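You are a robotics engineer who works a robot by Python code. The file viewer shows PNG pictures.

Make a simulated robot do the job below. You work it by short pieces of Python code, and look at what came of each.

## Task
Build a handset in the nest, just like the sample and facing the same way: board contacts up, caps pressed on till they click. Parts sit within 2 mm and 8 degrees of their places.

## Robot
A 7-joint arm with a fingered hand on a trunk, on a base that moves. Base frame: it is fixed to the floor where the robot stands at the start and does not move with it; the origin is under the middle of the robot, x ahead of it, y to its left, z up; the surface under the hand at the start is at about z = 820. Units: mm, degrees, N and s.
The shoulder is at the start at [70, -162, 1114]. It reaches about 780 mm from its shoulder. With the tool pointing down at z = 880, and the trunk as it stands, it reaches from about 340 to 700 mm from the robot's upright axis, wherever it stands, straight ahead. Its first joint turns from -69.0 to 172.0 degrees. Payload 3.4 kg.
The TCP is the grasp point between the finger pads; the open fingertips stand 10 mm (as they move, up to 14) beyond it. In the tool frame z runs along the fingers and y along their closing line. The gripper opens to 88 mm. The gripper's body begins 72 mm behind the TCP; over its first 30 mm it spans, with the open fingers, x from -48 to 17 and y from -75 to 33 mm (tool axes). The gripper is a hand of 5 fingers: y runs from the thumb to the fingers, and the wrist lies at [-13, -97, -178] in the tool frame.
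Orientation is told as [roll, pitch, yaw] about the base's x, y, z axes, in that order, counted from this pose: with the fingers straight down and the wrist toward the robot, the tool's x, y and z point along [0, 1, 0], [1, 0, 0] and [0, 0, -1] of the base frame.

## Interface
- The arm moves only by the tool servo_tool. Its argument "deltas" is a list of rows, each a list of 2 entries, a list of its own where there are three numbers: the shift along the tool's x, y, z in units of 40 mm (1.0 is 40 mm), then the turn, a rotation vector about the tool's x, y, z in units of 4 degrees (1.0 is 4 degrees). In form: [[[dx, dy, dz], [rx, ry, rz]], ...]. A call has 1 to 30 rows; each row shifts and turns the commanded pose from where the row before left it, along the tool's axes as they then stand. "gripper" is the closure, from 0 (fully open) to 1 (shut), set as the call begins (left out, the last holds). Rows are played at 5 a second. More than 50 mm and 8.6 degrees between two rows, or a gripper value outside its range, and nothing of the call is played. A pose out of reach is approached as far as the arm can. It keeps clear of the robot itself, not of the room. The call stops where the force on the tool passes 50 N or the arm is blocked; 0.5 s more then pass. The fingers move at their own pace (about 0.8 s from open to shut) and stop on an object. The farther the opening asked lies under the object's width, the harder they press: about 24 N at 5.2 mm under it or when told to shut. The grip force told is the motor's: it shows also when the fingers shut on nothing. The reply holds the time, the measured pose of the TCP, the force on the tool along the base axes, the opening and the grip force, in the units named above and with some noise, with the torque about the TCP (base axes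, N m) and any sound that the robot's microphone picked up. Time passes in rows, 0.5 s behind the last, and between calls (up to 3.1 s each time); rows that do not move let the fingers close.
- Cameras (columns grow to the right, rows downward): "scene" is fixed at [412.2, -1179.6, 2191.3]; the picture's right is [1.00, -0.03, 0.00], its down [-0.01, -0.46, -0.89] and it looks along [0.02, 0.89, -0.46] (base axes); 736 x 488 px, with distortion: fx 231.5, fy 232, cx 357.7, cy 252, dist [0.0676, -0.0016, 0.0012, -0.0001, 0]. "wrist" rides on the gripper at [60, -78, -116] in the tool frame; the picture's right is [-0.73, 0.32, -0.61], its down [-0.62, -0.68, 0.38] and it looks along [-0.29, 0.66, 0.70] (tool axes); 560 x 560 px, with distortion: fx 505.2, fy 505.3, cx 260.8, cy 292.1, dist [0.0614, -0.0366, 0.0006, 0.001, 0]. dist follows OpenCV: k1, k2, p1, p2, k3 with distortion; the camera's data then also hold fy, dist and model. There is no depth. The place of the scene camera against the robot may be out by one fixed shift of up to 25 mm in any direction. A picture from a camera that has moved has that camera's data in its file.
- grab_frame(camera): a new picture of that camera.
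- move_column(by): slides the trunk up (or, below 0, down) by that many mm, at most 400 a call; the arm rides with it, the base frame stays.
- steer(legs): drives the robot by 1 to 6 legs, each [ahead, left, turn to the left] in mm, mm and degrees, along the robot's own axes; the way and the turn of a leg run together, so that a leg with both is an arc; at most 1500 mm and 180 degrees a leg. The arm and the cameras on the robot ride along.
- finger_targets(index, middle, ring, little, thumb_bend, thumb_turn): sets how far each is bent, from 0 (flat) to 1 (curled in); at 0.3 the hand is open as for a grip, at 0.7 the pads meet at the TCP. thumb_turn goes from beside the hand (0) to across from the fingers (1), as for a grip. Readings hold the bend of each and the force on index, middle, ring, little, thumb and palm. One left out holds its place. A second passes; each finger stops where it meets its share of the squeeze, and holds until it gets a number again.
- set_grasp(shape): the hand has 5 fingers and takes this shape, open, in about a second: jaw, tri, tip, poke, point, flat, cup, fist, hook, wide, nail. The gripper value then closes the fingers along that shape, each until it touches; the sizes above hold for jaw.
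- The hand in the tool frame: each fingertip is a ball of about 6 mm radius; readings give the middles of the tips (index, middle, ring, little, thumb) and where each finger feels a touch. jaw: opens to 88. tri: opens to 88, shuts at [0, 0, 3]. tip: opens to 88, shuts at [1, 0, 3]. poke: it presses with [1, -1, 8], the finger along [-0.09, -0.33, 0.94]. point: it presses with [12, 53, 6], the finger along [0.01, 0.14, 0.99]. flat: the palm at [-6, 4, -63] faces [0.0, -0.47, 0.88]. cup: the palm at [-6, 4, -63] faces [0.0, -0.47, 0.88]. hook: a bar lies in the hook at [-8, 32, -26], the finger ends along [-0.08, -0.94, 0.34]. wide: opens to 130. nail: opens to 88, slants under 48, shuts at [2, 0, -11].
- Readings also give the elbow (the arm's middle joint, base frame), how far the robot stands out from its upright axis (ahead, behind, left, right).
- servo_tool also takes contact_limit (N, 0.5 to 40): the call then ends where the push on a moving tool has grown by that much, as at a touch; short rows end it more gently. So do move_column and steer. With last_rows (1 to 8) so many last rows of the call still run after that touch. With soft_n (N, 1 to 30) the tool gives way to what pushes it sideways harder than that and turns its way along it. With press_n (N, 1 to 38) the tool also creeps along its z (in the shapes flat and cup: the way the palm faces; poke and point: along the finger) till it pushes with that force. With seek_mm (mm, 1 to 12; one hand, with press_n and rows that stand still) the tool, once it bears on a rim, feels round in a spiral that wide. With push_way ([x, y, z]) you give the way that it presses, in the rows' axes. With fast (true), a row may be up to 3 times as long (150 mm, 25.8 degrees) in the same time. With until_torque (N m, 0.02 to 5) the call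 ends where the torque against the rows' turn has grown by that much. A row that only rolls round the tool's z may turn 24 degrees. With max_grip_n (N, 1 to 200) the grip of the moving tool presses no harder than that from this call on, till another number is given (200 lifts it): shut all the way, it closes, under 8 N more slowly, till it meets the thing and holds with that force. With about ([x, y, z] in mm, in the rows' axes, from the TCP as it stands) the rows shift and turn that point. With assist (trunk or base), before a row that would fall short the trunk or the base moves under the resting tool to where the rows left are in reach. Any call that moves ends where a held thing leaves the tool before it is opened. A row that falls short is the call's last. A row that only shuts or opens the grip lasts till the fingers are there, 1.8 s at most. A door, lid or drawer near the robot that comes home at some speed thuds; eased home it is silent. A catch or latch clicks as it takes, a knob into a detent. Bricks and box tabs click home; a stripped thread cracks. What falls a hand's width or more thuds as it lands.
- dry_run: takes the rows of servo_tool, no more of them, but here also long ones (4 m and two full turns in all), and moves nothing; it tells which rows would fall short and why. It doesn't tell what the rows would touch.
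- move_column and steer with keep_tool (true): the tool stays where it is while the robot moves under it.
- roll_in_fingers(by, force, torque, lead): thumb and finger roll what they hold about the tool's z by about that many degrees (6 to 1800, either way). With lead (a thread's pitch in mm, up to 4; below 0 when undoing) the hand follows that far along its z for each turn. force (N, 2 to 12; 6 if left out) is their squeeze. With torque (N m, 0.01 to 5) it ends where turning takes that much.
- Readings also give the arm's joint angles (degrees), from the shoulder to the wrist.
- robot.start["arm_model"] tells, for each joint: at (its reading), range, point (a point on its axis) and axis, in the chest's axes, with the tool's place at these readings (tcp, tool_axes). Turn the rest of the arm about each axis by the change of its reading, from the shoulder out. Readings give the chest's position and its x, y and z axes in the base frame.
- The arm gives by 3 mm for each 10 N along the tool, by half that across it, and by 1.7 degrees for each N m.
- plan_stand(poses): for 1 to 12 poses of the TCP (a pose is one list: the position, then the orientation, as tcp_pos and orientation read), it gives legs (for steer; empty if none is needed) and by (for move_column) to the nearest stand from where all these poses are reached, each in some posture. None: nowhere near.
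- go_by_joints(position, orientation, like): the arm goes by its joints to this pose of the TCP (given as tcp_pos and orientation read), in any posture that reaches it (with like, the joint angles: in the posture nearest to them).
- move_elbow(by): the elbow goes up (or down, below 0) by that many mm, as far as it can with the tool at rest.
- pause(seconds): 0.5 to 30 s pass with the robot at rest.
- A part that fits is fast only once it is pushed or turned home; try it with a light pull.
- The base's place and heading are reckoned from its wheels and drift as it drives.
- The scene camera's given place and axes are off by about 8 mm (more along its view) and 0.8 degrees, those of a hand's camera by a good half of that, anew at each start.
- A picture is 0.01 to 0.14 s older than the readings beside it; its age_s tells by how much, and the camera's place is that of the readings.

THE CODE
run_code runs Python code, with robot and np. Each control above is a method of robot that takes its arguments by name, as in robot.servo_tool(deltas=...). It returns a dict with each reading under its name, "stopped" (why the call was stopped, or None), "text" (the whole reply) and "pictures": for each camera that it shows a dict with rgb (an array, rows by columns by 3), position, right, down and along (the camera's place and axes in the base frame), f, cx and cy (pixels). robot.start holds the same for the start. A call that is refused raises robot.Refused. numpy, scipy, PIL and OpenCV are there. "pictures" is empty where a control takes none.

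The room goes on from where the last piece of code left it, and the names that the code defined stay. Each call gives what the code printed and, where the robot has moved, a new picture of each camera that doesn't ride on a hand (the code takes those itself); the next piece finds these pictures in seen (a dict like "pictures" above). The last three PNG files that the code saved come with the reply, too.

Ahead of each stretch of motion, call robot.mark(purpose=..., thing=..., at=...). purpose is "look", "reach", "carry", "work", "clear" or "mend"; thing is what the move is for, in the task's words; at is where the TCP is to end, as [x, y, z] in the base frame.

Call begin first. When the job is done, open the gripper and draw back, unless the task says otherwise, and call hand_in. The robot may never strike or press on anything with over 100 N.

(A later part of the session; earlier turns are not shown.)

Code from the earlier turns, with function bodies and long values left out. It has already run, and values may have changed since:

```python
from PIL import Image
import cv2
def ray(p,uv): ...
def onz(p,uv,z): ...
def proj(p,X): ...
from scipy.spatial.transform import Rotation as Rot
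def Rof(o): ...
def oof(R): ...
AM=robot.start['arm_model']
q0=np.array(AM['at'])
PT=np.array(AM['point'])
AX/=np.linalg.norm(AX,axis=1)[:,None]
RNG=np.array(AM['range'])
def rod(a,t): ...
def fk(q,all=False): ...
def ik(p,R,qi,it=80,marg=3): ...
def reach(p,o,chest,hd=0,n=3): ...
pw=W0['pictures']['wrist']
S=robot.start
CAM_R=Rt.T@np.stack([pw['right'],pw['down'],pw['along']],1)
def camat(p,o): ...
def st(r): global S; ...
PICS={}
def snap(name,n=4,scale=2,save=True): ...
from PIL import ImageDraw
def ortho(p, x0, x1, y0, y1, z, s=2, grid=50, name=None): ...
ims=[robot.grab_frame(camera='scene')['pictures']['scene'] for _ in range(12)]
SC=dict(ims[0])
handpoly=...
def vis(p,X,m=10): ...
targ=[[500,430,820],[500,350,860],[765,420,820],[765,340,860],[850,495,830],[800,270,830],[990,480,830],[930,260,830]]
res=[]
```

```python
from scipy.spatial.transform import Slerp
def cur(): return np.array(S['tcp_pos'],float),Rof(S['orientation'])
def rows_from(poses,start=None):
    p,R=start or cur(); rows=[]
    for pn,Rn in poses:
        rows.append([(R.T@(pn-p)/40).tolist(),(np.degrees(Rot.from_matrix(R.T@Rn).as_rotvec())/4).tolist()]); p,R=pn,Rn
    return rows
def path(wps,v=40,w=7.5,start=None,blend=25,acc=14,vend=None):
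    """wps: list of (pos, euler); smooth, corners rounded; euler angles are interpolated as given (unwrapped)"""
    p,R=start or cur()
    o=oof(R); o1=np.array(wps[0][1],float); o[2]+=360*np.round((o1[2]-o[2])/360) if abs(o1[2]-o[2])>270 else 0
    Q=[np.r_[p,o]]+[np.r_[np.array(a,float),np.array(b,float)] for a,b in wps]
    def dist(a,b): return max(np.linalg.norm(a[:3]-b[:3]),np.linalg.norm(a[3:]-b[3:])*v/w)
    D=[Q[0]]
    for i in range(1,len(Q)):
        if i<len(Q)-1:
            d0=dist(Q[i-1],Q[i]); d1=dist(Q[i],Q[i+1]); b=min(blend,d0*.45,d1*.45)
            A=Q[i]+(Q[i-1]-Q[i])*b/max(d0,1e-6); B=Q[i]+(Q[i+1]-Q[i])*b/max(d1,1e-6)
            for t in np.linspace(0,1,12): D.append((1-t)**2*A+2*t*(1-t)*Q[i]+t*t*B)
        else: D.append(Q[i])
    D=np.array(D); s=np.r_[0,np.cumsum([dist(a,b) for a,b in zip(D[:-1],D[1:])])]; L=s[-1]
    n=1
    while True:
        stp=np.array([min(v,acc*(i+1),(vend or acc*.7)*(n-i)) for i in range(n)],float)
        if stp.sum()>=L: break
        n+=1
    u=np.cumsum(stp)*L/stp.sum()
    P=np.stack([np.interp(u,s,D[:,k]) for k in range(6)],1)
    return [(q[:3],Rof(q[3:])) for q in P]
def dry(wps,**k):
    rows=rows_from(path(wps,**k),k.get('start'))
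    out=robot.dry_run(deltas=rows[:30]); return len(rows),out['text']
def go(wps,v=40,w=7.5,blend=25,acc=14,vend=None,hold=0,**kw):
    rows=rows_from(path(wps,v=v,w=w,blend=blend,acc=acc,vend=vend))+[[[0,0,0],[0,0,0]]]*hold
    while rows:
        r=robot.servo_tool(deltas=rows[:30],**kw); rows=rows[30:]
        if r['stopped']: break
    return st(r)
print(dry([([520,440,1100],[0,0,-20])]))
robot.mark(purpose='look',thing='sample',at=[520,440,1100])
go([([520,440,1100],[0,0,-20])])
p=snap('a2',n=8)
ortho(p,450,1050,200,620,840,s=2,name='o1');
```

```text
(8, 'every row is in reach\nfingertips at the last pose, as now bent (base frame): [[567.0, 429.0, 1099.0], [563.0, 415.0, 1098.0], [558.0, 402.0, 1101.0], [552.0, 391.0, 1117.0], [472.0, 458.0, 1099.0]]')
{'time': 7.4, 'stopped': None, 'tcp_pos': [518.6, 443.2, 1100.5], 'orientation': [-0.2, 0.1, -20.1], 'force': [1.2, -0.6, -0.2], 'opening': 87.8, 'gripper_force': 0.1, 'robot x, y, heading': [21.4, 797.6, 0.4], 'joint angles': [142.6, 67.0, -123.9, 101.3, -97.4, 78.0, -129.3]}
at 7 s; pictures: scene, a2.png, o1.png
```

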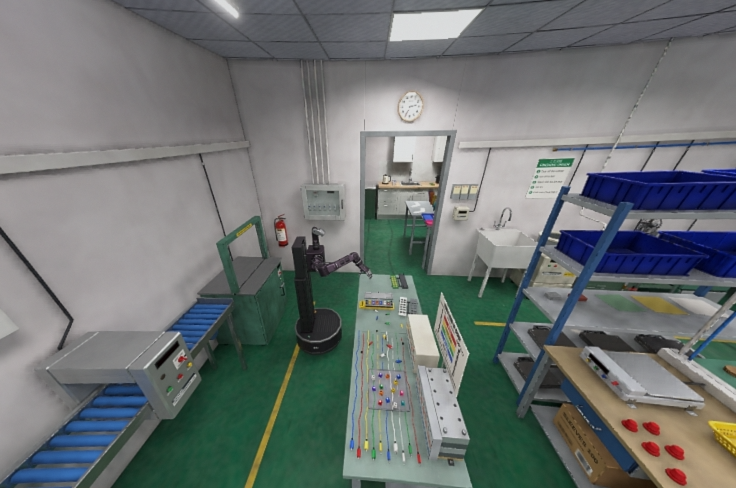

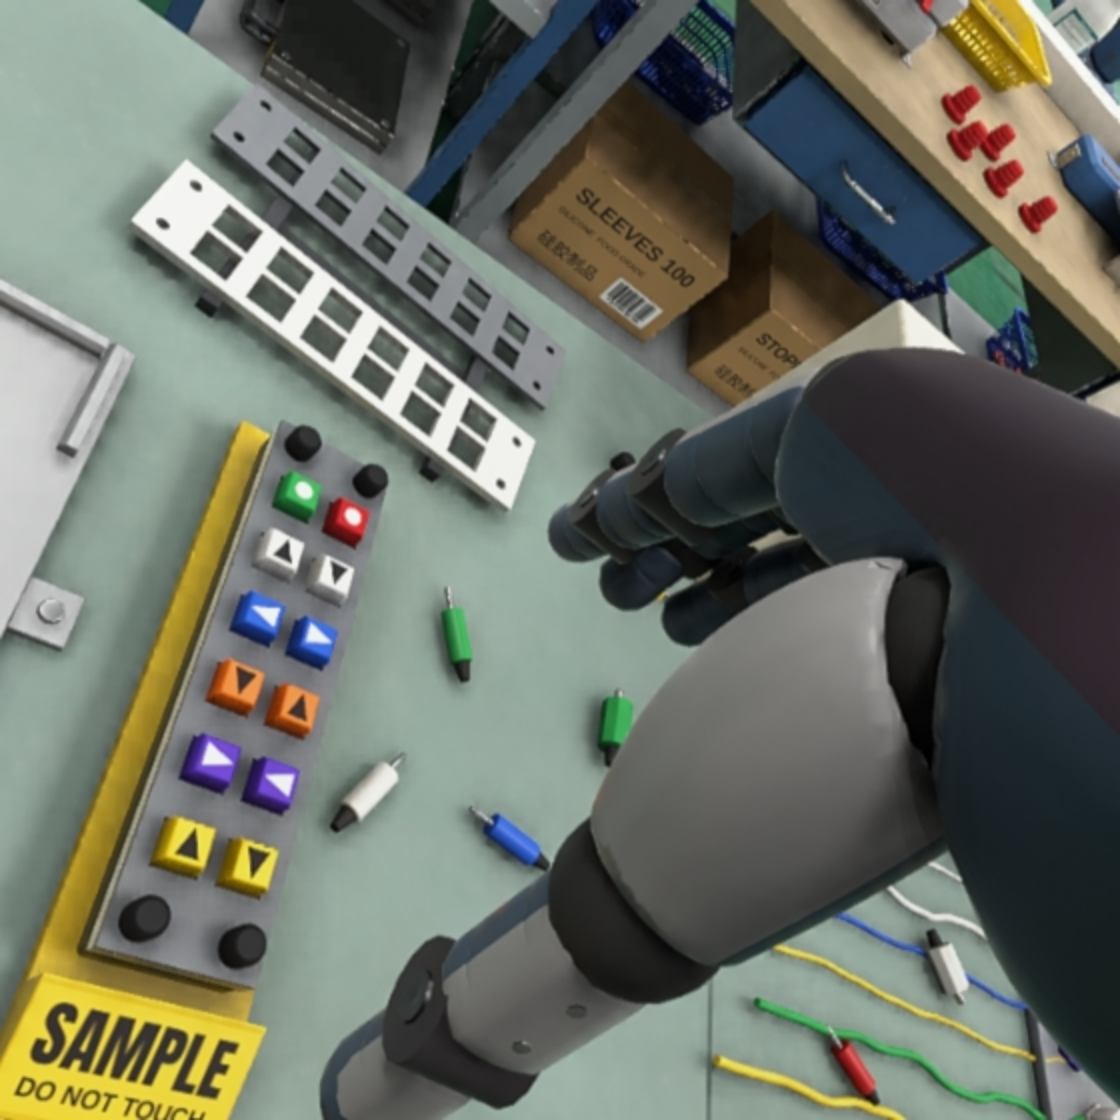

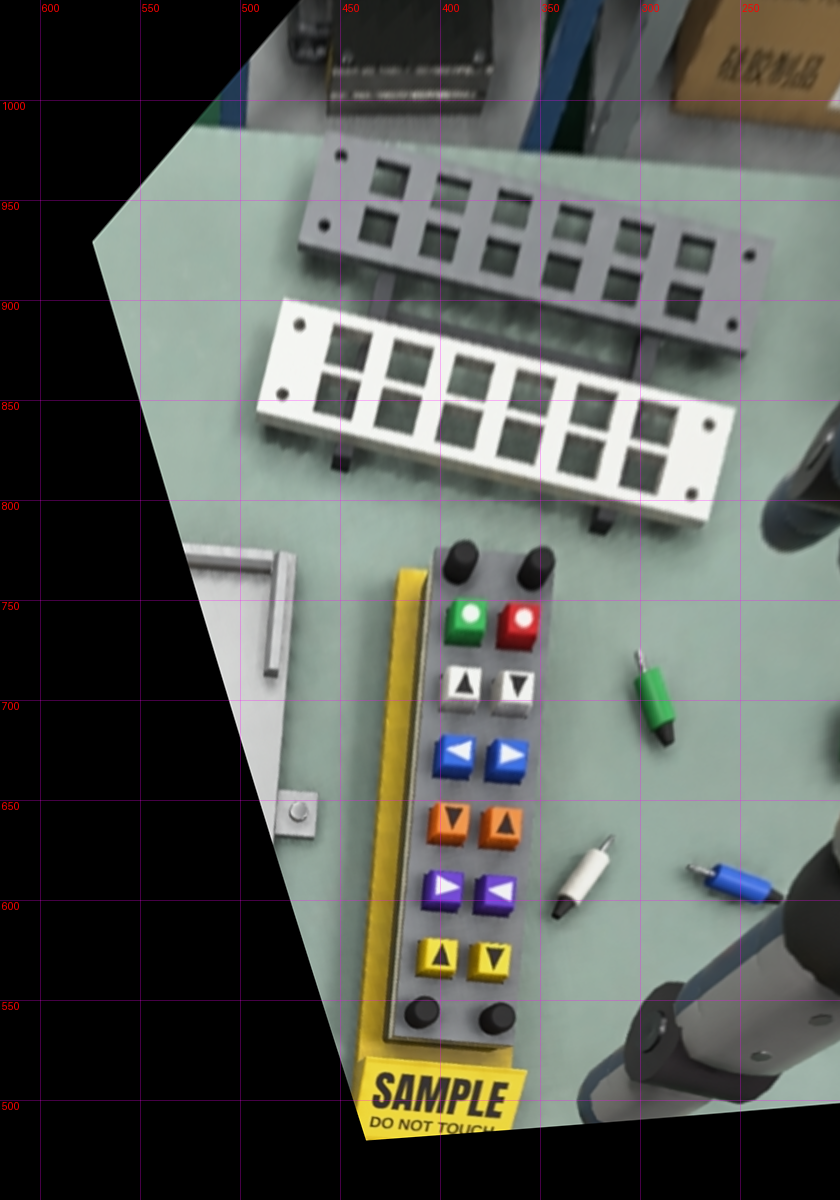

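```python
def crop(p,u0,v0,u1,v1,k,name,gamma=1):
    im=p['rgb'][v0:v1,u0:u1]
    if gamma!=1: im=(255*(im/255.)**gamma).astype(np.uint8)
    Image.fromarray(im).resize(((u1-u0)*k,(v1-v0)*k),Image.BICUBIC).save(name+'.png')
crop(PICS['a2'],20,380,160,510,8,'c1',0.7)
crop(PICS['start'],100,360,300,560,6,'c2')
ortho(SC,380,950,-450,400,825,s=1.5,name='o2');
```

```text
at 7 s; pictures: c1.png, c2.png, o2.png
```

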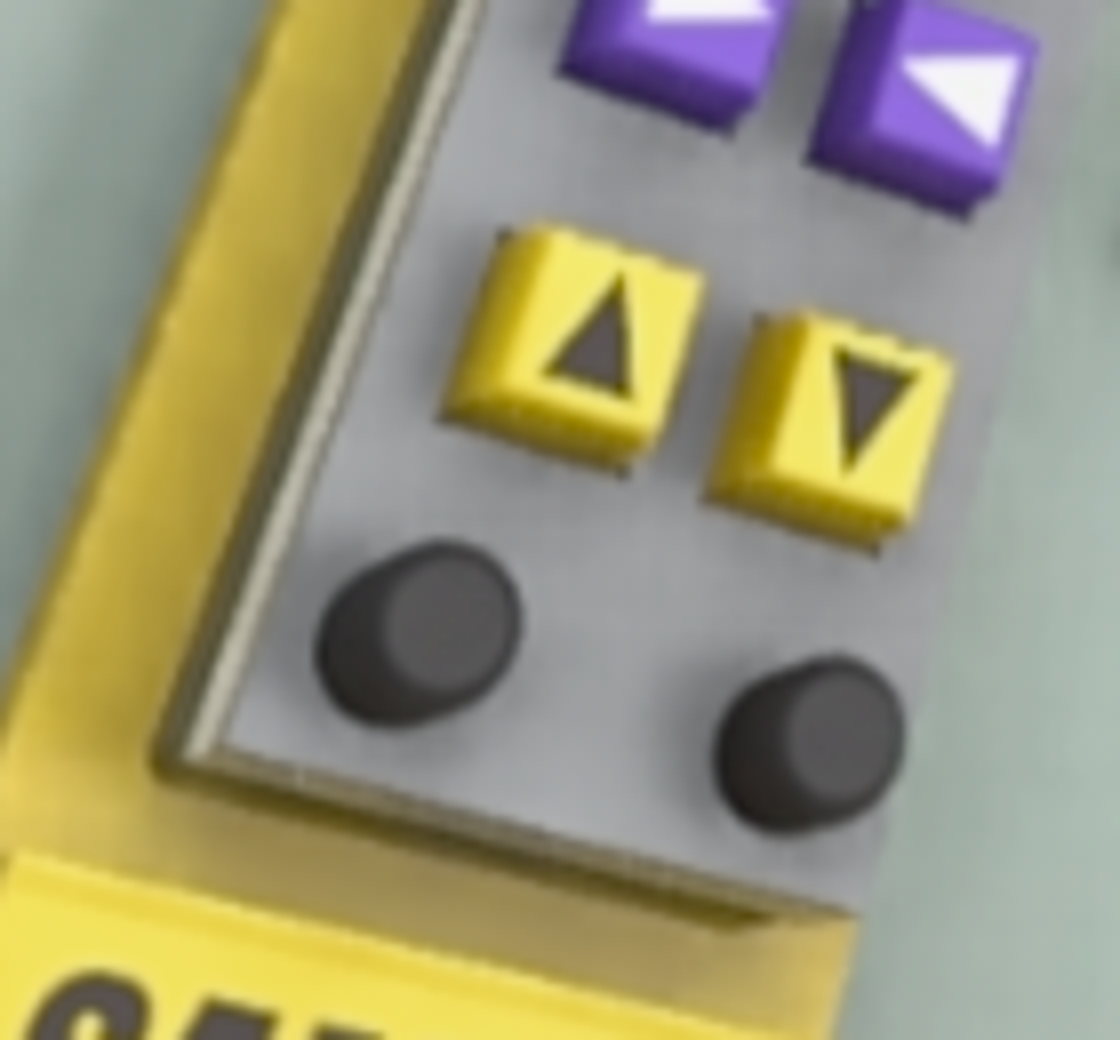

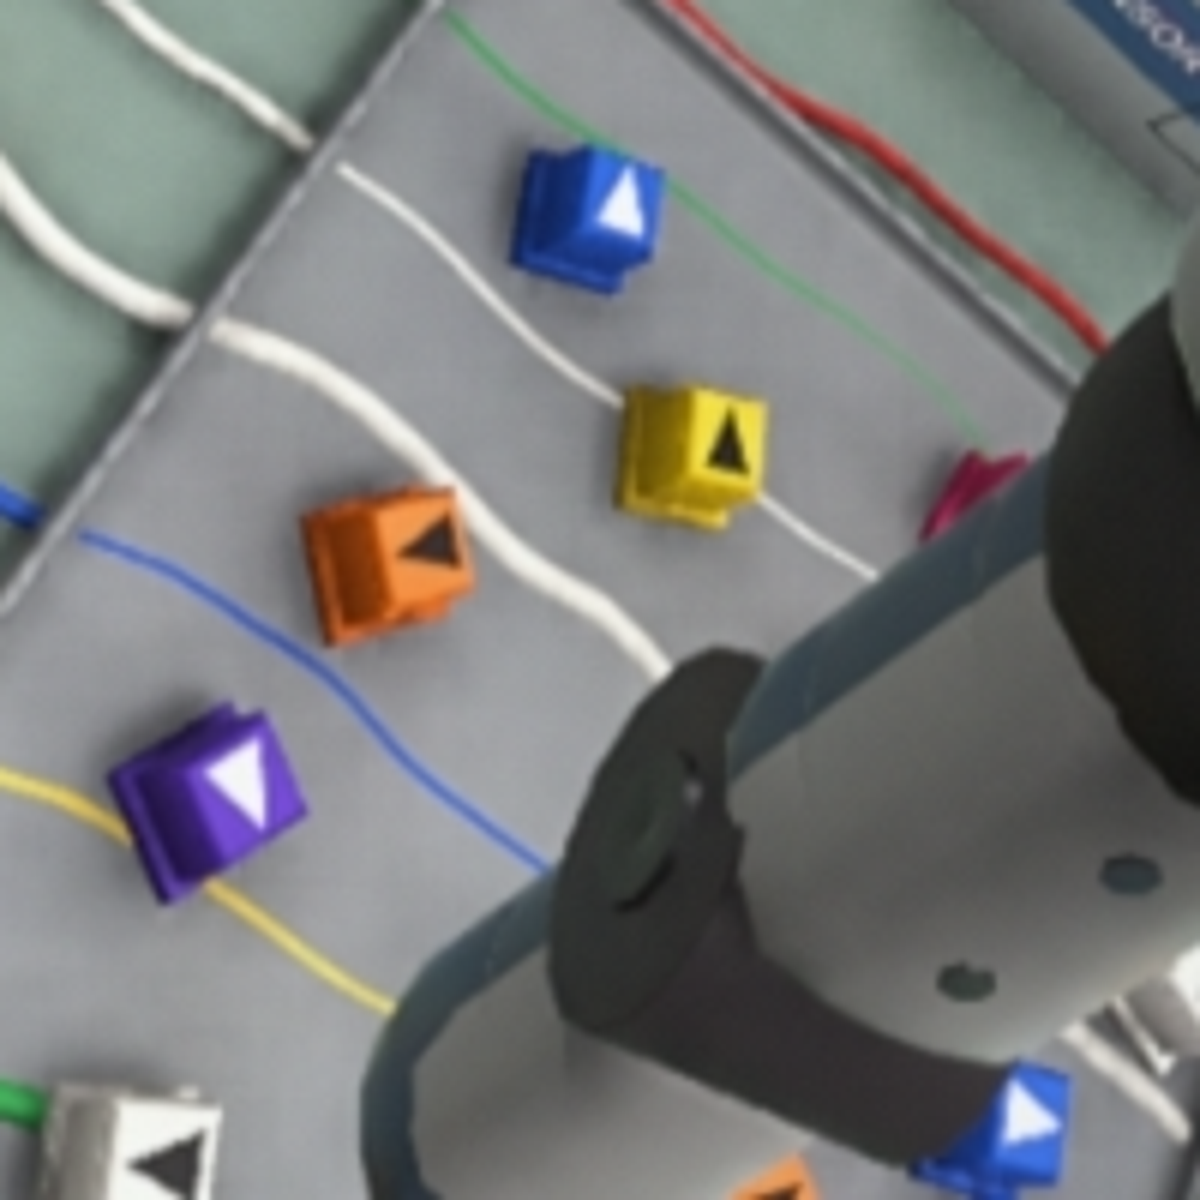

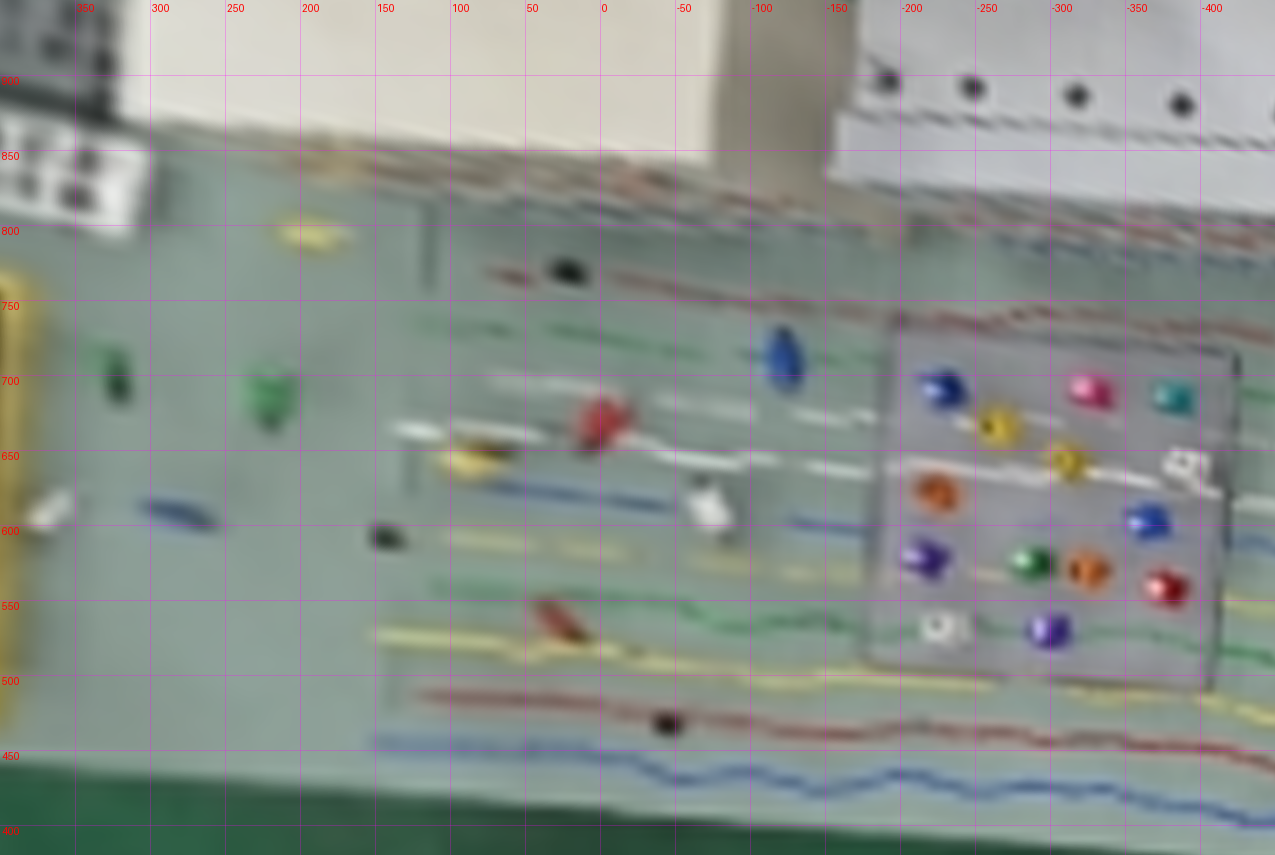

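```python
ps=[robot.grab_frame(camera='wrist')['pictures']['wrist'] for _ in range(6)]
for q in ps: print(q['position'],q['along'],q['age_s'])
Rt=Rof(S['orientation']); print(Rt.T@(ps[0]['position']-np.array(S['tcp_pos'])))
print(onz(PICS['a2'],[[311,230]],835))
print(S['text'])
def jm(q): return np.minimum(q-RNG[:,0],RNG[:,1]-q)
seeds=[q0,[60,45,-45,60,-90,30,-60],[40,30,0,70,0,0,0],[100,80,-90,70,-60,40,0],[90,20,-60,60,30,-40,-100],[70,70,-60,90,60,40,60]]
def bestq(p,o,chest,hd=0):
    Rb=Rot.from_euler('z',hd,degrees=True).as_matrix()
    pl=Rb.T@(np.array(p)-chest); Rl=Rb.T@Rof(o); out=[]
    for qi in seeds:
        q,ok=ik(pl,Rl,qi,marg=6)
        if ok: out.append(q)
    return out
for ch,hd in (([190,720,1112],0),([190,720,1200],0),([190,700,1150],20)):
    print(ch,hd)
    for p,y in (([935,740,845],-2),([835,740,840],-2),([845,372,840],-14),([930,352,840],-14),([650,525,840],85.5),([650,525,840],-94.5)):
        print(p,y,[q.round().astype(int).tolist() for q in bestq(p,[0,0,y],np.array(ch),hd)][:3])
```

```text
[ 465.2  526.1 1216. ] [ 0.5168 -0.501  -0.6942] 0.034
[ 465.2  526.1 1216. ] [ 0.5168 -0.501  -0.6942] 0.034
[ 465.2  526.1 1216. ] [ 0.5168 -0.501  -0.6942] 0.034
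[ 465.2  526.1 1216. ] [ 0.5168 -0.501  -0.6942] 0.034
[ 465.2  526.1 1216. ] [ 0.5168 -0.501  -0.6942] 0.034
[ 465.2  526.1 1216. ] [ 0.5168 -0.501  -0.6942] 0.034
[  59.09643278  -78.8384874  -115.56956579]
[[872.32934263 178.31863804 835.        ]]
time: 7.4
tcp_pos: [518.6, 443.2, 1100.5]
orientation: [-0.2, 0.1, -20.1]
force: [1.2, -0.6, -0.2]
ft_torque: [0.0, -0.03, 0.0]
opening: 87.8
gripper_force: 0.1
shape: jaw
bend: [0.3, 0.3, 0.3, 0.3, 0.3, 0.97]
finger forces: [0.0, 0.0, 0.1, 0.1, 0.1, 0.0]
fingertips: [[5.0, 49.0, 2.4], [-9.1, 50.2, 3.5], [-23.0, 49.5, 0.2], [-35.4, 47.7, -16.3], [-0.6, -49.6, 1.1]]
joint angles: [142.6, 67.0, -123.9, 101.3, -97.4, 78.0, -129.3]
elbow: [192.0, 363.1, 1219.0]
joints allow a turn about the tool's z of: [30.0, -30.0]
trunk travel left (down, up): [-600.0, 340.0]
robot x, y, heading: [21.4, 797.6, 0.4]
stands out: [556.0, 261.0, 261.0, 510.0]
chest position: [20.5, 794.4, 1113.7]
chest axes: [[1.0, 0.0044, -0.0004], [-0.0044, 1.0, 0.0022], [0.0004, -0.0022, 1.0]]
[190, 720, 1112] 0
[935, 740, 845] -2 []
[835, 740, 840] -2 [[90, 7, -113, 63, -117, 54, -105], [78, 9, -88, 63, -134, 66, -115], [68, 7, -69, 63, 33, -73, 55]]
[845, 372, 840] -14 [[89, 44, -112, 57, -101, 39, -141], [71, 45, -72, 57, -122, 53, -149], [51, 25, -6, 57, 18, -72, 5]]
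[930, 352, 840] -14 []
[650, 525, 840] 85.5 [[62, 60, -70, 95, -73, 66, 120], [79, 61, -94, 95, 117, -57, -64], [86, 60, -103, 95, -59, 53, 114]]
[650, 525, 840] -94.5 []
[190, 720, 1200] 0
[935, 740, 845] -2 []
[835, 740, 840] -2 [[79, 3, -115, 51, -123, 46, -105], [69, 5, -89, 51, -140, 55, -116], [45, -17, -7, 51, -19, -63, 21]]
[845, 372, 840] -14 [[78, 37, -113, 44, -97, 28, -145], [63, 38, -72, 43, -122, 41, -153], [48, 22, -4, 44, 17, -56, 2]]
[930, 352, 840] -14 []
[650, 525, 840] 85.5 [[45, 53, -59, 87, -81, 64, 112], [94, 48, -137, 86, -27, 35, 85], [75, 55, -105, 86, -56, 45, 103]]
[650, 525, 840] -94.5 []
[190, 700, 1150] 20
[935, 740, 845] -2 [[81, 16, -109, 30, -104, 44, -129], [75, 17, -82, 30, -127, 51, -133], [63, 1, 10, 30, -20, -58, 19]]
[835, 740, 840] -2 [[89, 33, -117, 80, -128, 56, -90], [70, 36, -84, 80, -141, 69, -104], [41, -17, 24, 80, -31, -75, 1]]
[845, 372, 840] -14 [[95, 72, -127, 72, -112, 32, -124], [50, 73, -63, 72, -123, 46, -136], [25, 40, 17, 72, 22, -73, 8]]
[930, 352, 840] -14 []
[650, 525, 840] 85.5 [[-53, 139, -20, 104, -129, -39, -157], [35, 86, -59, 104, 117, -47, -67], [86, 86, -113, 104, -58, 43, 110]]
[650, 525, 840] -94.5 []
at 7 s; pictures: none, as the robot has not moved
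```

```python
SH=PT[1].copy(); WR=PT[5].copy(); TA=np.array(AM['tool_axes']).T; U_,_,V_=np.linalg.svd(TA); TA=U_@V_
WT=TA.T@(WR-np.array(AM['tcp']))
def wrap(a): return (np.array(a)+180)%360-180
def sub1(w,u,v):
    u=u-w*(w@u); v=v-w*(w@v); return np.arctan2(w@np.cross(u,v),u@v)
def dec3(R,a,b,c):
    u=c; v=R@c; ab=a@b
    al=(ab*(b@u)-a@v)/(ab*ab-1); be=(ab*(a@v)-b@u)/(ab*ab-1); x=np.cross(a,b)
    g2=(1-al*al-be*be-2*al*be*ab)/(x@x)
    if g2<0: return []
    out=[]
    for s in (1,-1):
        z=al*a+be*b+s*np.sqrt(g2)*x
        t2=sub1(b,u,z); t1=sub1(a,z,v); R3=(rod(a,t1)@rod(b,t2)).T@R
        n=np.cross(c,b); t3=sub1(c,n,R3@n); out.append(np.degrees([t1,t2,t3]))
    return out
_q4=np.linspace(8,143,271); _w=np.array([rod(AX[3],np.radians(a-q0[3]))@(WR-PT[3])+PT[3]-SH for a in _q4]); _d=np.linalg.norm(_w,axis=1)
i0=np.argmax(_d); _q4=_q4[i0:]; _d=_d[i0:]
print('reach',_d[0],_q4[0],_d[-1])
def aik(p,R,sw):
    """sw: elbow swivel, 0 = elbow highest, 90 = out to the right, 180 = lowest"""
    w=p+R@WT-SH; d=np.linalg.norm(w)
    if d>_d[0] or d<_d[-1]: return []
    q4=np.interp(-d,-_d,_q4); R4=rod(AX[3],np.radians(q4-q0[3]))
    w0=R4@(WR-PT[3])+PT[3]-SH; e0=PT[3]-SH
    a0=w0/np.linalg.norm(w0); b0=e0-a0*(a0@e0); b0/=np.linalg.norm(b0)
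    a=w/d; up=np.array([0,0,1.])-a*a[2]; up/=np.linalg.norm(up); rt=np.cross(a,up)
    b=up*np.cos(np.radians(sw))+rt*np.sin(np.radians(sw))
    Rs=np.stack([a,b,np.cross(a,b)],1)@np.stack([a0,b0,np.cross(a0,b0)],1).T
    Rw=(Rs@R4).T@R@TA.T; out=[]
    for s in dec3(Rs,*AX[:3]):
        s=wrap(s+q0[:3])
        if (s<RNG[:3,0]).any() or (s>RNG[:3,1]).any(): continue
        for t in dec3(Rw,*AX[4:]): out.append(np.r_[s,q4,wrap(t+q0[4:])])
    return out
def marg(p,o,base,cz,br,sws=range(0,131,10)):
    Rb=Rot.from_euler('z',base[2],degrees=True).as_matrix()
    pl=Rb.T@(np.array(p,float)-[base[0],base[1],cz]); Rl=Rb.T@Rof(o); best=(-99,None,None)
    for sw in sws:
        for q in aik(pl,Rl,sw):
            if np.sign(q[5])==br:
                m=min(jm(q).min(),q[3]-20)
                if m>best[0]: best=(m,sw,q)
    return best
print(marg([523,-163,1152],[0,0,0],[0,0,0],1112,1))
for cz in (1112,1220,1320):
  for r in (300,380,460,540):
    for br in (1,-1):
        s=''
        for y in range(-180,181,15):
            m=marg([70+r,-162-60,850],[0,0,y],[0,0,0],cz,br)[0]
            s+='%4d'%m if m>0 else '   .'
        print(cz,r,'%2d'%br,s)
print('           ',''.join('%4d'%y for y in range(-180,181,15)))
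```

```text
reach 572.8007197267259 11.5 239.29891574701142
(np.float64(15.564366119792737), 60, array([ 148.74171696,   38.47903806, -131.43563388,   98.06607152,
        -75.05565122,   61.40576109, -130.43328448]))
1112 300  1    2   .   .   .   .   .   .   .   .   .   .   .   .   2   7  12  18  24  25  19  14   9   5   3   2
1112 300 -1    2   .   .   .   .   .   .   .   .   .   .   .   .   2   7  12  18  24  25  19  14   9   5   3   2
1112 380  1    .   .   .   .   .   .   .   .   3   3   8  13  16  19  18  16  25  30  26  16  11   5   .   .   .
1112 380 -1    .   .   .   .   .   .   .   .   3   3   8  13  16  19  24  29  36  30  26  16  11   5   .   .   .
1112 460  1    .   .   .   .   .   .   1   2   8   7  14  21  26  35  10  12  35  29  20   9   .   .   .   .   .
1112 460 -1    .   .   .   .   .   .   1   2   8   7  14  21  26  36  42  41  35  28  17   7   .   .   .   .   .
1112 540  1    .   .   .   .   .   .   1   4  12  14  19  28  32  22   7  31  30  15   .   .   .   .   .   .   .
1112 540 -1    .   .   .   .   .   .   1   4  12  14  19  28  32  39  41  37  26  13   .   .   .   .   .   .   .
1220 300  1    8   6   4   3   2   1   .   .   .   .   .   .   2  14  19  15  27  35  38  29  20  18  11   8   8
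1220 300 -1    8   6   4   3   2   0   .   .   .   .   .  10  12  15  19  24  29  35  38  29  20  18  11   8   8
1220 380  1    1   1   2   1   0   0   2   3   5   4  10   5   8  19  27  16  37  39  32  24  15  10   3   3   1
1220 380 -1    1   1   .   .   .   .   2   3   5   4  10  17  27  30  34  40  45  39  32  22  15  10   3   3   1
1220 460  1    .   .   .   .   .   3   3   8   9  12  18  16  18  29  19  22  41  34  23  10   .   .   .   .   .
1220 460 -1    .   .   .   .   .   3   3   8   9  12  18  26  33  44  51  49  41  29  20   8   .   .   .   .   .
1220 540  1    .   .   .   .   .   .   5  11  13  21  25  28  34  24  14  32  15   .   .   .   .   .   .   .   .
1220 540 -1    .   .   .   .   .   .   5  11  13  21  25  34  41  49  43  32  15   .   .   .   .   .   .   .   .
1320 300  1   12  10   9   8   7   6   5   3   2   3   .   .   .   6  13  29  39  51  41  33  28  20  16  14  12
1320 300 -1   12  10   9   6   2   .   .   .   2   3   6  17  30  33  37  41  47  51  41  31  28  20  16  14  12
1320 380  1    .   0   4   3   5   6   8   8   8  10   4   .   .  13  17  30  51  45  33  24  16   8   2   .   .
1320 380 -1    .   .   .   .   0   2   6   8   8  10  16  25  37  47  52  57  51  40  31  21  13   7   2   .   .
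1320 460  1    .   .   .   .   .   5  10  12  14  20  12   6   8  24  17  43  32  17   .   .   .   .   .   .   .
1320 460 -1    .   .   .   .   .   5  10  12  14  20  24  35  44  55  51  43  32  17   .   .   .   .   .   .   .
1320 540  1    .   .   .   .   .   .   .   .  12  25  26  26  32   8  14   .   .   .   .   .   .   .   .   .   .
1320 540 -1    .   .   .   .   .   .   .   .  12  25  31  34  32  26  14   .   .   .   .   .   .   .   .   .   .
            -180-165-150-135-120-105 -90 -75 -60 -45 -30 -15   0  15  30  45  60  75  90 105 120 135 150 165 180
at 7 s; pictures: none, as the robot has not moved
```

```python
tasks=(([935,740,845],-2),([935,740,930],-2),([835,740,840],-2),([845,372,840],-14),([650,525,840],85.5),([650,525,930],85.5))
for base in ([195,700,20],[195,700,30],[200,740,30],[200,760,40],[200,720,40],[200,780,30]):
  for cz in (1112,1160):
    print(base,cz,[ (lambda m:(round(m[0]),m[1]))(marg(p,[0,0,y],base,cz,-1)) for p,y in tasks])
print(onz(SC,[[360,274],[343,477],[355,340]],820))
crop(SC,325,440,490,488,7,'c1')
```

```text
[195, 700, 20] 1112 [(21, 60), (25, 70), (21, 70), (35, 80), (36, 70), (30, 70)]
[195, 700, 20] 1160 [(13, 50), (25, 60), (24, 70), (45, 70), (39, 70), (34, 70)]
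[195, 700, 30] 1112 [(31, 70), (24, 70), (19, 70), (48, 60), (34, 70), (28, 70)]
[195, 700, 30] 1160 [(32, 70), (28, 70), (22, 70), (46, 70), (32, 60), (31, 70)]
[200, 740, 30] 1112 [(32, 70), (25, 70), (21, 70), (51, 60), (30, 70), (23, 70)]
[200, 740, 30] 1160 [(36, 70), (29, 70), (24, 70), (45, 70), (29, 60), (27, 70)]
[200, 760, 40] 1112 [(31, 70), (20, 80), (18, 40), (42, 50), (24, 60), (17, 70)]
[200, 760, 40] 1160 [(36, 70), (24, 70), (25, 70), (44, 40), (27, 60), (21, 70)]
[200, 720, 40] 1112 [(30, 70), (21, 70), (19, 70), (42, 60), (27, 60), (21, 70)]
[200, 720, 40] 1160 [(34, 70), (27, 70), (22, 70), (47, 50), (30, 60), (24, 70)]
[200, 780, 30] 1112 [(34, 70), (26, 70), (23, 70), (45, 50), (24, 70), (17, 70)]
[200, 780, 30] 1160 [(38, 70), (30, 70), (26, 70), (40, 60), (26, 60), (21, 70)]
[[ 492.46259248  951.74047024  820.        ]
 [ 360.67483834 -673.76023286  820.        ]
 [ 424.32861379   59.73523912  820.        ]]
at 7 s; pictures: c1.png
```

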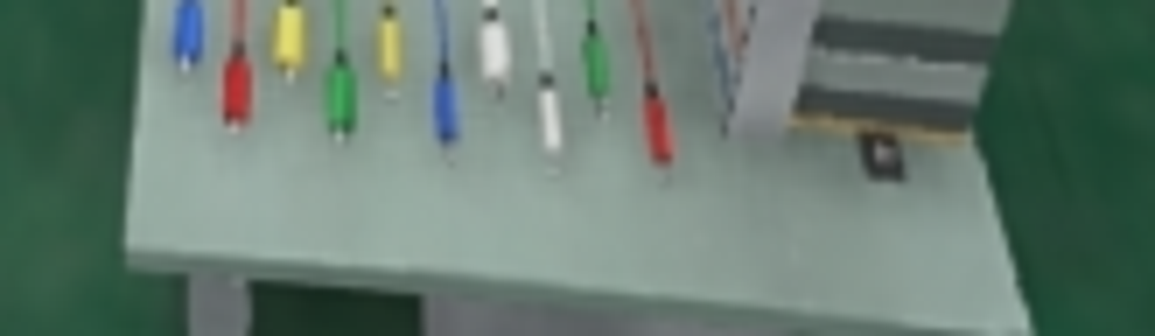

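```python
def leg(to,frm=None):
    b=np.array(frm if frm is not None else S['robot x, y, heading'],float); th=np.radians(to[2]-b[2])
    d=Rot.from_euler('z',-b[2],degrees=True).as_matrix()[:2,:2]@(np.array(to[:2],float)-b[:2])
    if abs(th)>1e-4:
        V=np.array([[np.sin(th),-(1-np.cos(th))],[1-np.cos(th),np.sin(th)]])/th; d=np.linalg.solve(V,d)
    return [float(d[0]),float(d[1]),float(np.degrees(th))]
robot.mark(purpose='reach',thing='back shell',at=[790,635,1100])
L=leg([185,720,28]); print(L)
st(robot.steer(legs=[L]))
snap('a3',n=1);
```

```text
[140.92399106539145, -116.48421957732994, 27.6]
{'time': 9.3, 'stopped': None, 'tcp_pos': [785.3, 644.6, 1101.2], 'orientation': [-0.2, -0.1, 8.0], 'force': [-0.6, 0.0, -0.2], 'opening': 87.8, 'gripper_force': 0.0, 'robot x, y, heading': [182.3, 722.9, 28.4], 'joint angles': [142.7, 67.0, -123.8, 101.4, -97.4, 78.1, -129.2]}
at 9 s; pictures: scene, a3.png
```

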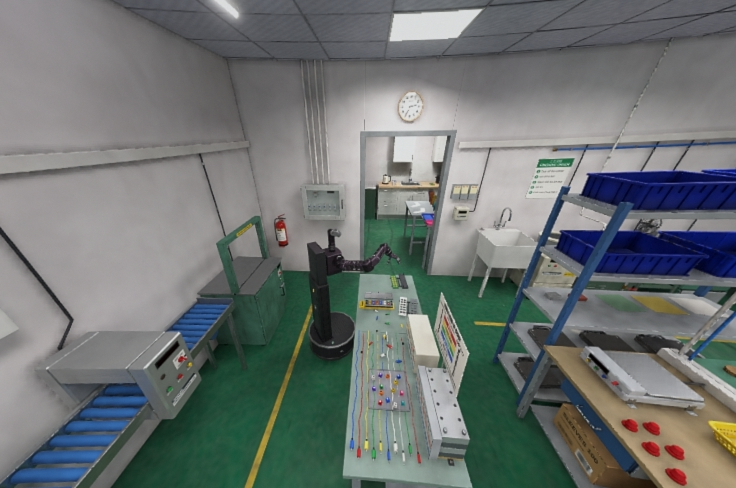

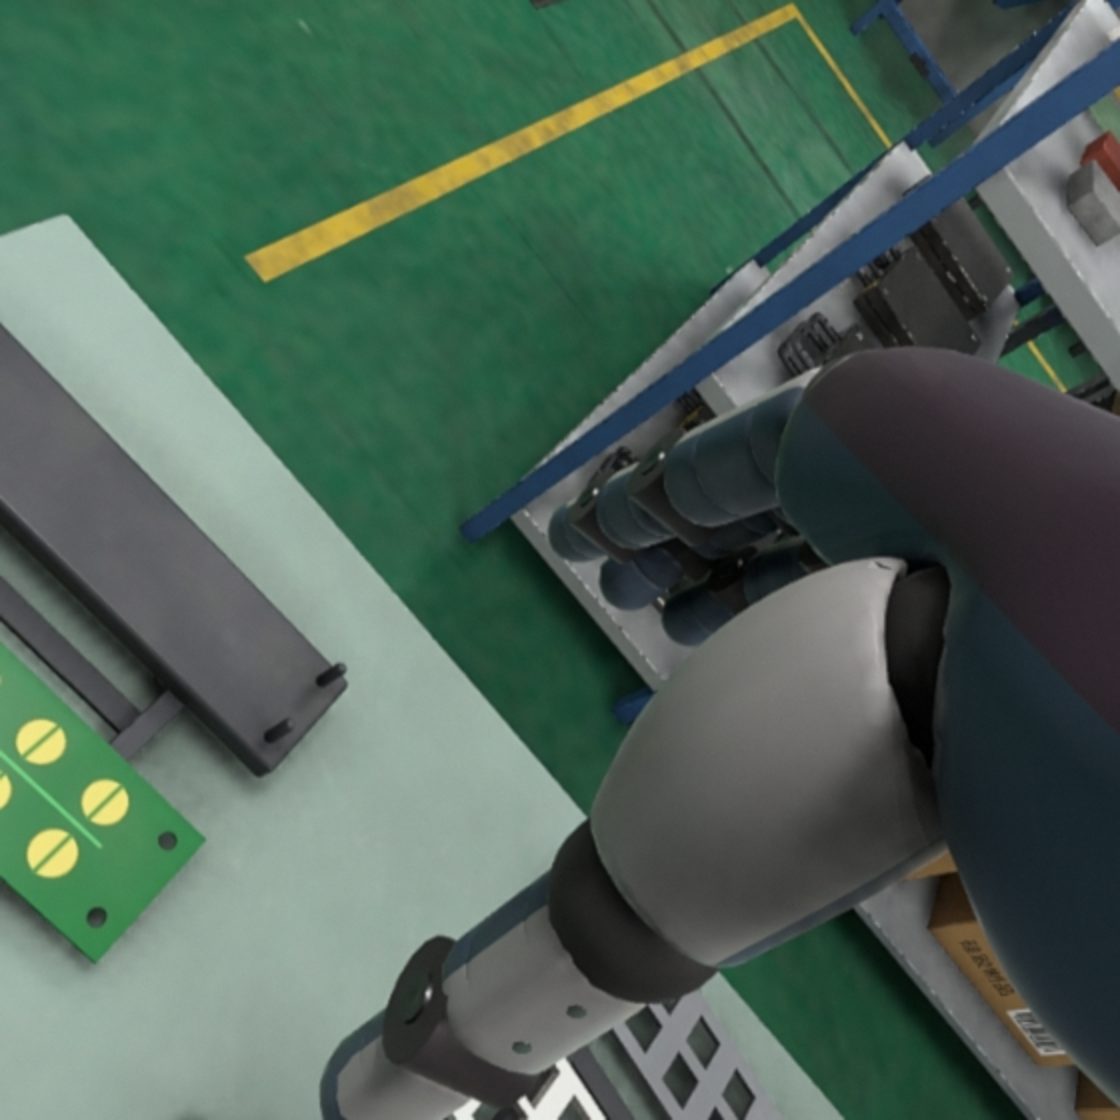

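```python
targ=[[972,858,840],[965,618,840],[905,620,830],[912,860,840],[866,858,835],[803,625,835],[810,858,835]]
res=[]
for z in (980,1000,1020,1040,1060):
  for x in range(740,900,20):
    for y in range(660,820,20):
        ok,uv=vis(camat([x,y,z],[0,0,-2]),targ,m=8)
        res.append((-ok.sum(),z,-x,y))
res.sort(); print(res[:20])
B=S['robot x, y, heading']
print(marg([800,740,1040],[0,0,-2],B,1112,-1))
for sw in (40,60,70,80,100): print(marg([800,740,1040],[0,0,-2],B,1112,-1,[sw]))
```

```text
[(np.int64(-5), 1040, -740, 720), (np.int64(-5), 1060, -740, 760), (np.int64(-4), 980, -780, 800), (np.int64(-4), 980, -760, 800), (np.int64(-4), 980, -740, 780), (np.int64(-4), 980, -740, 800), (np.int64(-4), 1000, -760, 800), (np.int64(-4), 1000, -740, 740), (np.int64(-4), 1000, -740, 780), (np.int64(-4), 1000, -740, 800), (np.int64(-4), 1020, -780, 700), (np.int64(-4), 1020, -760, 700), (np.int64(-4), 1020, -760, 740), (np.int64(-4), 1020, -760, 800), (np.int64(-4), 1020, -740, 680), (np.int64(-4), 1020, -740, 800), (np.int64(-4), 1040, -760, 700), (np.int64(-4), 1040, -760, 740), (np.int64(-4), 1040, -760, 760), (np.int64(-4), 1040, -740, 680)]
(np.float64(12.837139441190061), 60, array([-41.84363478, 134.16286056,  40.14685503,  99.2496107 ,
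        82.6362458 , -64.01569281,  78.99892049]))
(np.float64(0.688015836289992), 40, array([-32.73206813, 146.31198416,  19.9630268 ,  99.2496107 ,
        93.95194518, -47.73469218,  79.58197679]))
(np.float64(12.837139441190061), 60, array([-41.84363478, 134.16286056,  40.14685503,  99.2496107 ,
        82.6362458 , -64.01569281,  78.99892049]))
(np.float64(8.952604842805016), 70, array([ 130.5051541 ,   50.65673791, -127.00719461,   99.2496107 ,
         77.41356911,  -72.04739516,   77.47728748]))
(np.float64(1.08299954955325), 80, array([ 120.49008969,   54.11790291, -111.93036233,   99.2496107 ,
         72.15549847,  -79.91700045,   75.27340646]))
(np.float64(-13.867987357374233), 100, array([ 96.21067936,  55.3134126 , -77.69306341,  99.2496107 ,
        60.80833715, -94.86798736,  68.78606082]))
at 9 s; pictures: none, as the robot has not moved
```

```python
for sw in (60,70,80): print(marg([820,725,1020],[0,0,-2],B,1112,-1,[sw]))
q=marg([820,725,1020],[0,0,-2],B,1112,-1,[70])[2]
robot.mark(purpose='reach',thing='back shell',at=[820,725,1020])
st(robot.go_by_joints(position=[820,725,1020],orientation=[0,0,-2],like=q.tolist()))
print(S['chest position'],S['elbow'])
snap('a4',n=1);
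```

```text
(np.float64(14.425580499401008), 60, array([-44.73645727, 132.5744195 ,  38.97206195,  96.18965827,
        80.82302709, -60.76677227,  76.63733636]))
(np.float64(12.429316786568734), 70, array([ 127.68452137,   52.22418075, -127.94282753,   96.18965827,
         75.55453184,  -68.57068321,   74.83354213]))
(np.float64(4.8082760884010725), 80, array([ 117.61339601,   55.6837423 , -112.50039103,   96.18965827,
         70.25788477,  -76.19172391,   72.37690518]))
{'time': 13.8, 'stopped': None, 'tcp_pos': [819.8, 724.9, 1019.9], 'orientation': [0.0, 0.3, -2.2], 'force': [0.1, 0.1, 0.4], 'opening': 87.9, 'gripper_force': 0.0, 'robot x, y, heading': [182.3, 722.8, 28.4], 'joint angles': [129.1, 50.9, -130.3, 96.6, 76.5, -67.5, 76.0]}
[183.8, 720.1, 1114.3] [582.2, 497.0, 1234.1]
at 14 s; pictures: scene, a4.png
```

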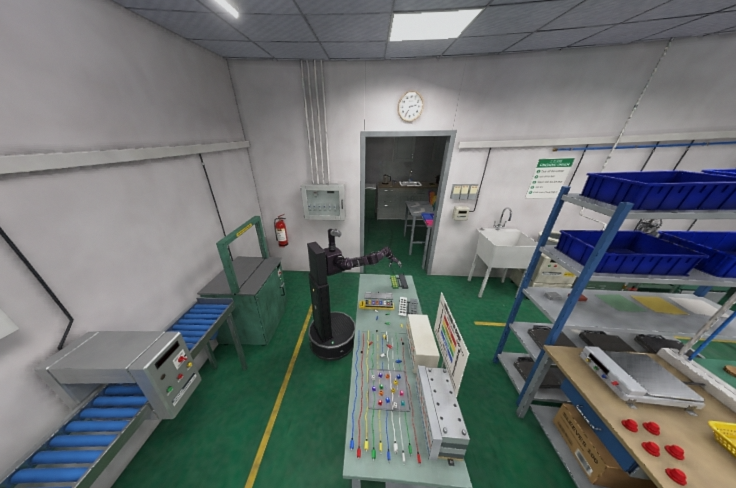

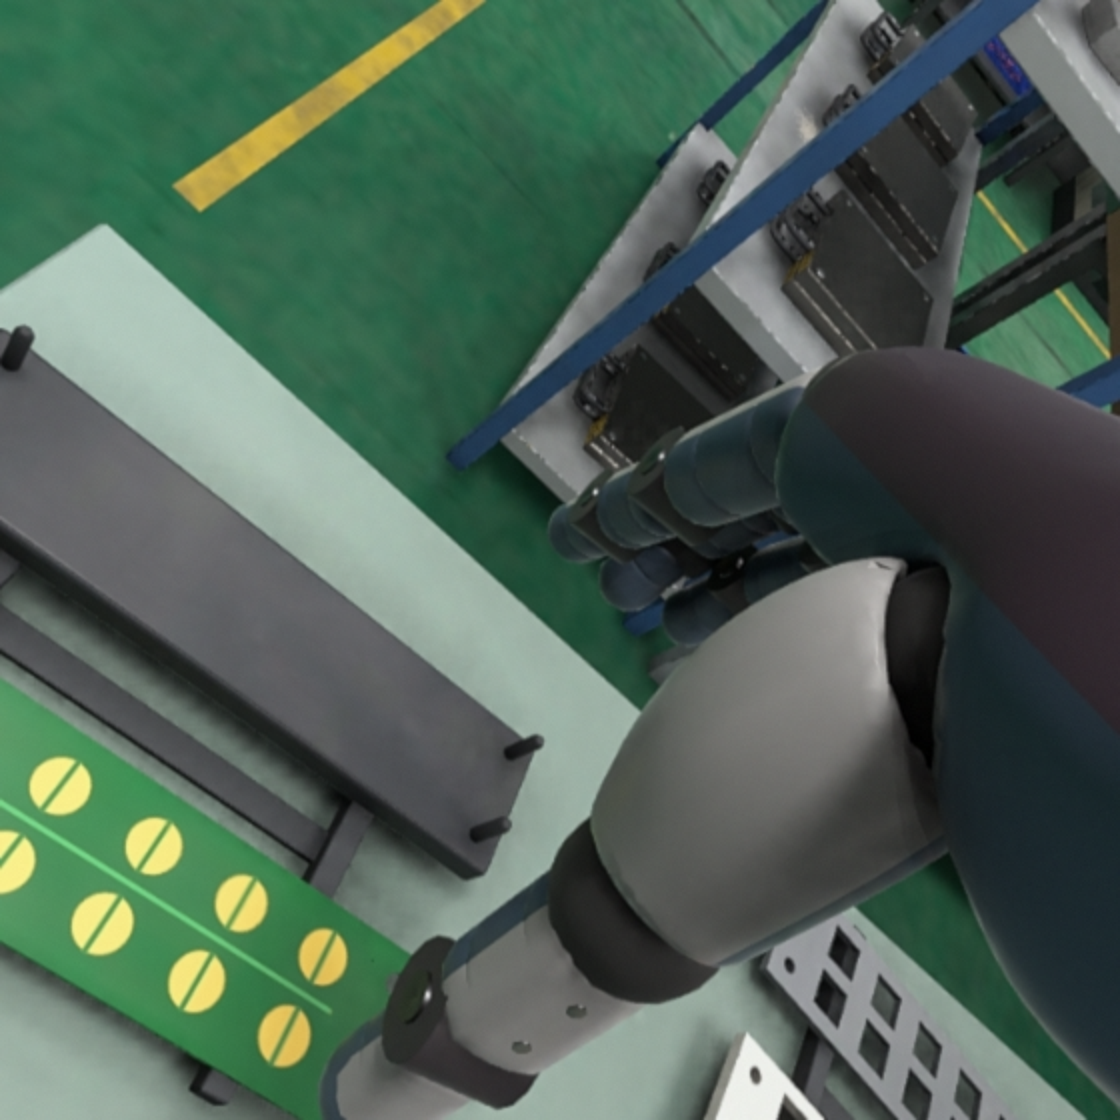

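```python
def px(uv,k=2): return (np.array(uv,float)+.5)/k-.5
def tri(obs):
    A=np.zeros((3,3)); b=np.zeros(3)
    for n,uv in obs:
        p=PICS[n]; d=ray(p,[px(uv)])[0]; M=np.eye(3)-np.outer(d,d); A+=M; b+=M@p['position']
    X=np.linalg.solve(A,b)
    return X.round(1),[ (proj(PICS[n],X)[0]-px(uv)).round(1).tolist() for n,uv in obs]
F={'c far0':[(105,802),(322,957),(317,459)],'c near0':[(52.5,853),(284,1036),(294,486)],'c far1':[(41,742),(241,903),(272,418)],
'pin far top':[(340,669),(538,741),(449,377)],'pin near top':[(286,724),(505,824),(424,409)],'pin far base':[(323,680),(511,752),(437,391)],'pin near base':[(271,736),(477,833),(413,421)],
'bench corner':[(66,213),(104,223),(199,66)]}
for k,v in F.items(): print(k,tri([('a3',v[0]),('a4',v[1])]),tri([('a3',v[0]),('a4',v[1]),('a1',v[2])]))
for n in ['a1','a2','a3','a4']:
    p=PICS[n]; s=p['S']; R=Rof(s['orientation']); C=R.T@np.stack([p['right'],p['down'],p['along']],1)
    print(n,(R.T@(p['position']-s['tcp_pos'])).round(1),np.degrees(Rot.from_matrix(C@CAM_R.T).as_rotvec()).round(2))
    pp,RR=fk(np.array(s['joint angles'])); CA=np.array(s['chest axes']).T
    print('   fk',(CA@pp+s['chest position']-s['tcp_pos']).round(1),oof(CA@RR).round(2),s['orientation'])
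crop(PICS['a4'],190,340,300,450,9,'c1',0.6)
```

```text
c far0 (array([847.5, 664.4, 830.3]), [[-1.1, 0.8], [0.9, -1.3]]) (array([848.2, 663.3, 829. ]), [[0.1, 1.5], [1.9, -1.2], [-1.4, -0.6]])
c near0 (array([822.5, 665.3, 830.9]), [[-1.2, 0.8], [1.0, -1.3]]) (array([823.3, 664.1, 828.7]), [[0.1, 1.7], [1.6, -1.3], [-1.2, -0.7]])
c far1 (array([848.5, 696. , 830.6]), [[-1.0, 0.7], [0.9, -1.1]]) (array([848.7, 695.3, 830.5]), [[-0.1, 1.1], [1.9, -0.9], [-1.2, -0.5]])
pin far top (array([941.3, 634.3, 859.6]), [[-0.5, 0.5], [0.4, -0.7]]) (array([943.1, 632.7, 857.2]), [[0.6, 1.3], [0.6, -0.7], [-0.9, -0.5]])
pin near top (array([903.8, 637. , 862.3]), [[-0.4, 0.3], [0.3, -0.5]]) (array([906.2, 634.7, 858.1]), [[1.1, 1.7], [0.3, -0.6], [-1.1, -0.8]])
pin far base (array([942.2, 634.1, 842.8]), [[-0.7, 0.7], [0.6, -1.0]]) (array([944.2, 632.2, 840.6]), [[0.8, 1.6], [1.4, -1.0], [-1.7, -0.6]])
pin near base (array([906.2, 635.4, 842.7]), [[-0.6, 0.6], [0.5, -0.8]]) (array([906.6, 634.3, 843. ]), [[0.8, 1.0], [2.1, -0.7], [-2.0, -0.4]])
bench corner (array([1045. ,  866.1,  817.1]), [[-0.7, 1.2], [0.6, -1.6]]) (array([1041.3,  863.9,  821.3]), [[-0.4, 1.5], [2.2, -0.6], [-1.2, -1.0]])
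a1 [  60.3  -77.  -113.8] [-0.09  0.16 -0.03]
   fk [-1.4  2.3  0.9] [0.04 0.02 0.32] [0.2, 0.1, 0.3]
a2 [  59.1  -78.8 -115.6] [-0.24  0.09 -0.19]
   fk [-1.3  1.8  1.9] [ -0.38  -0.1  -19.92] [-0.2, 0.1, -20.1]
a3 [  59.2  -79.2 -116. ] [-0.19  0.19 -0.12]
   fk [-2.4  1.3  3.2] [-0.34 -0.3   8.13] [-0.2, -0.1, 8.0]
a4 [  60.1  -80.  -114.3] [-0.13  0.16 -0.22]
   fk [-1.3  0.4  0.8] [-0.04  0.17 -2.07] [0.0, 0.3, -2.2]
at 14 s; pictures: c1.png
```

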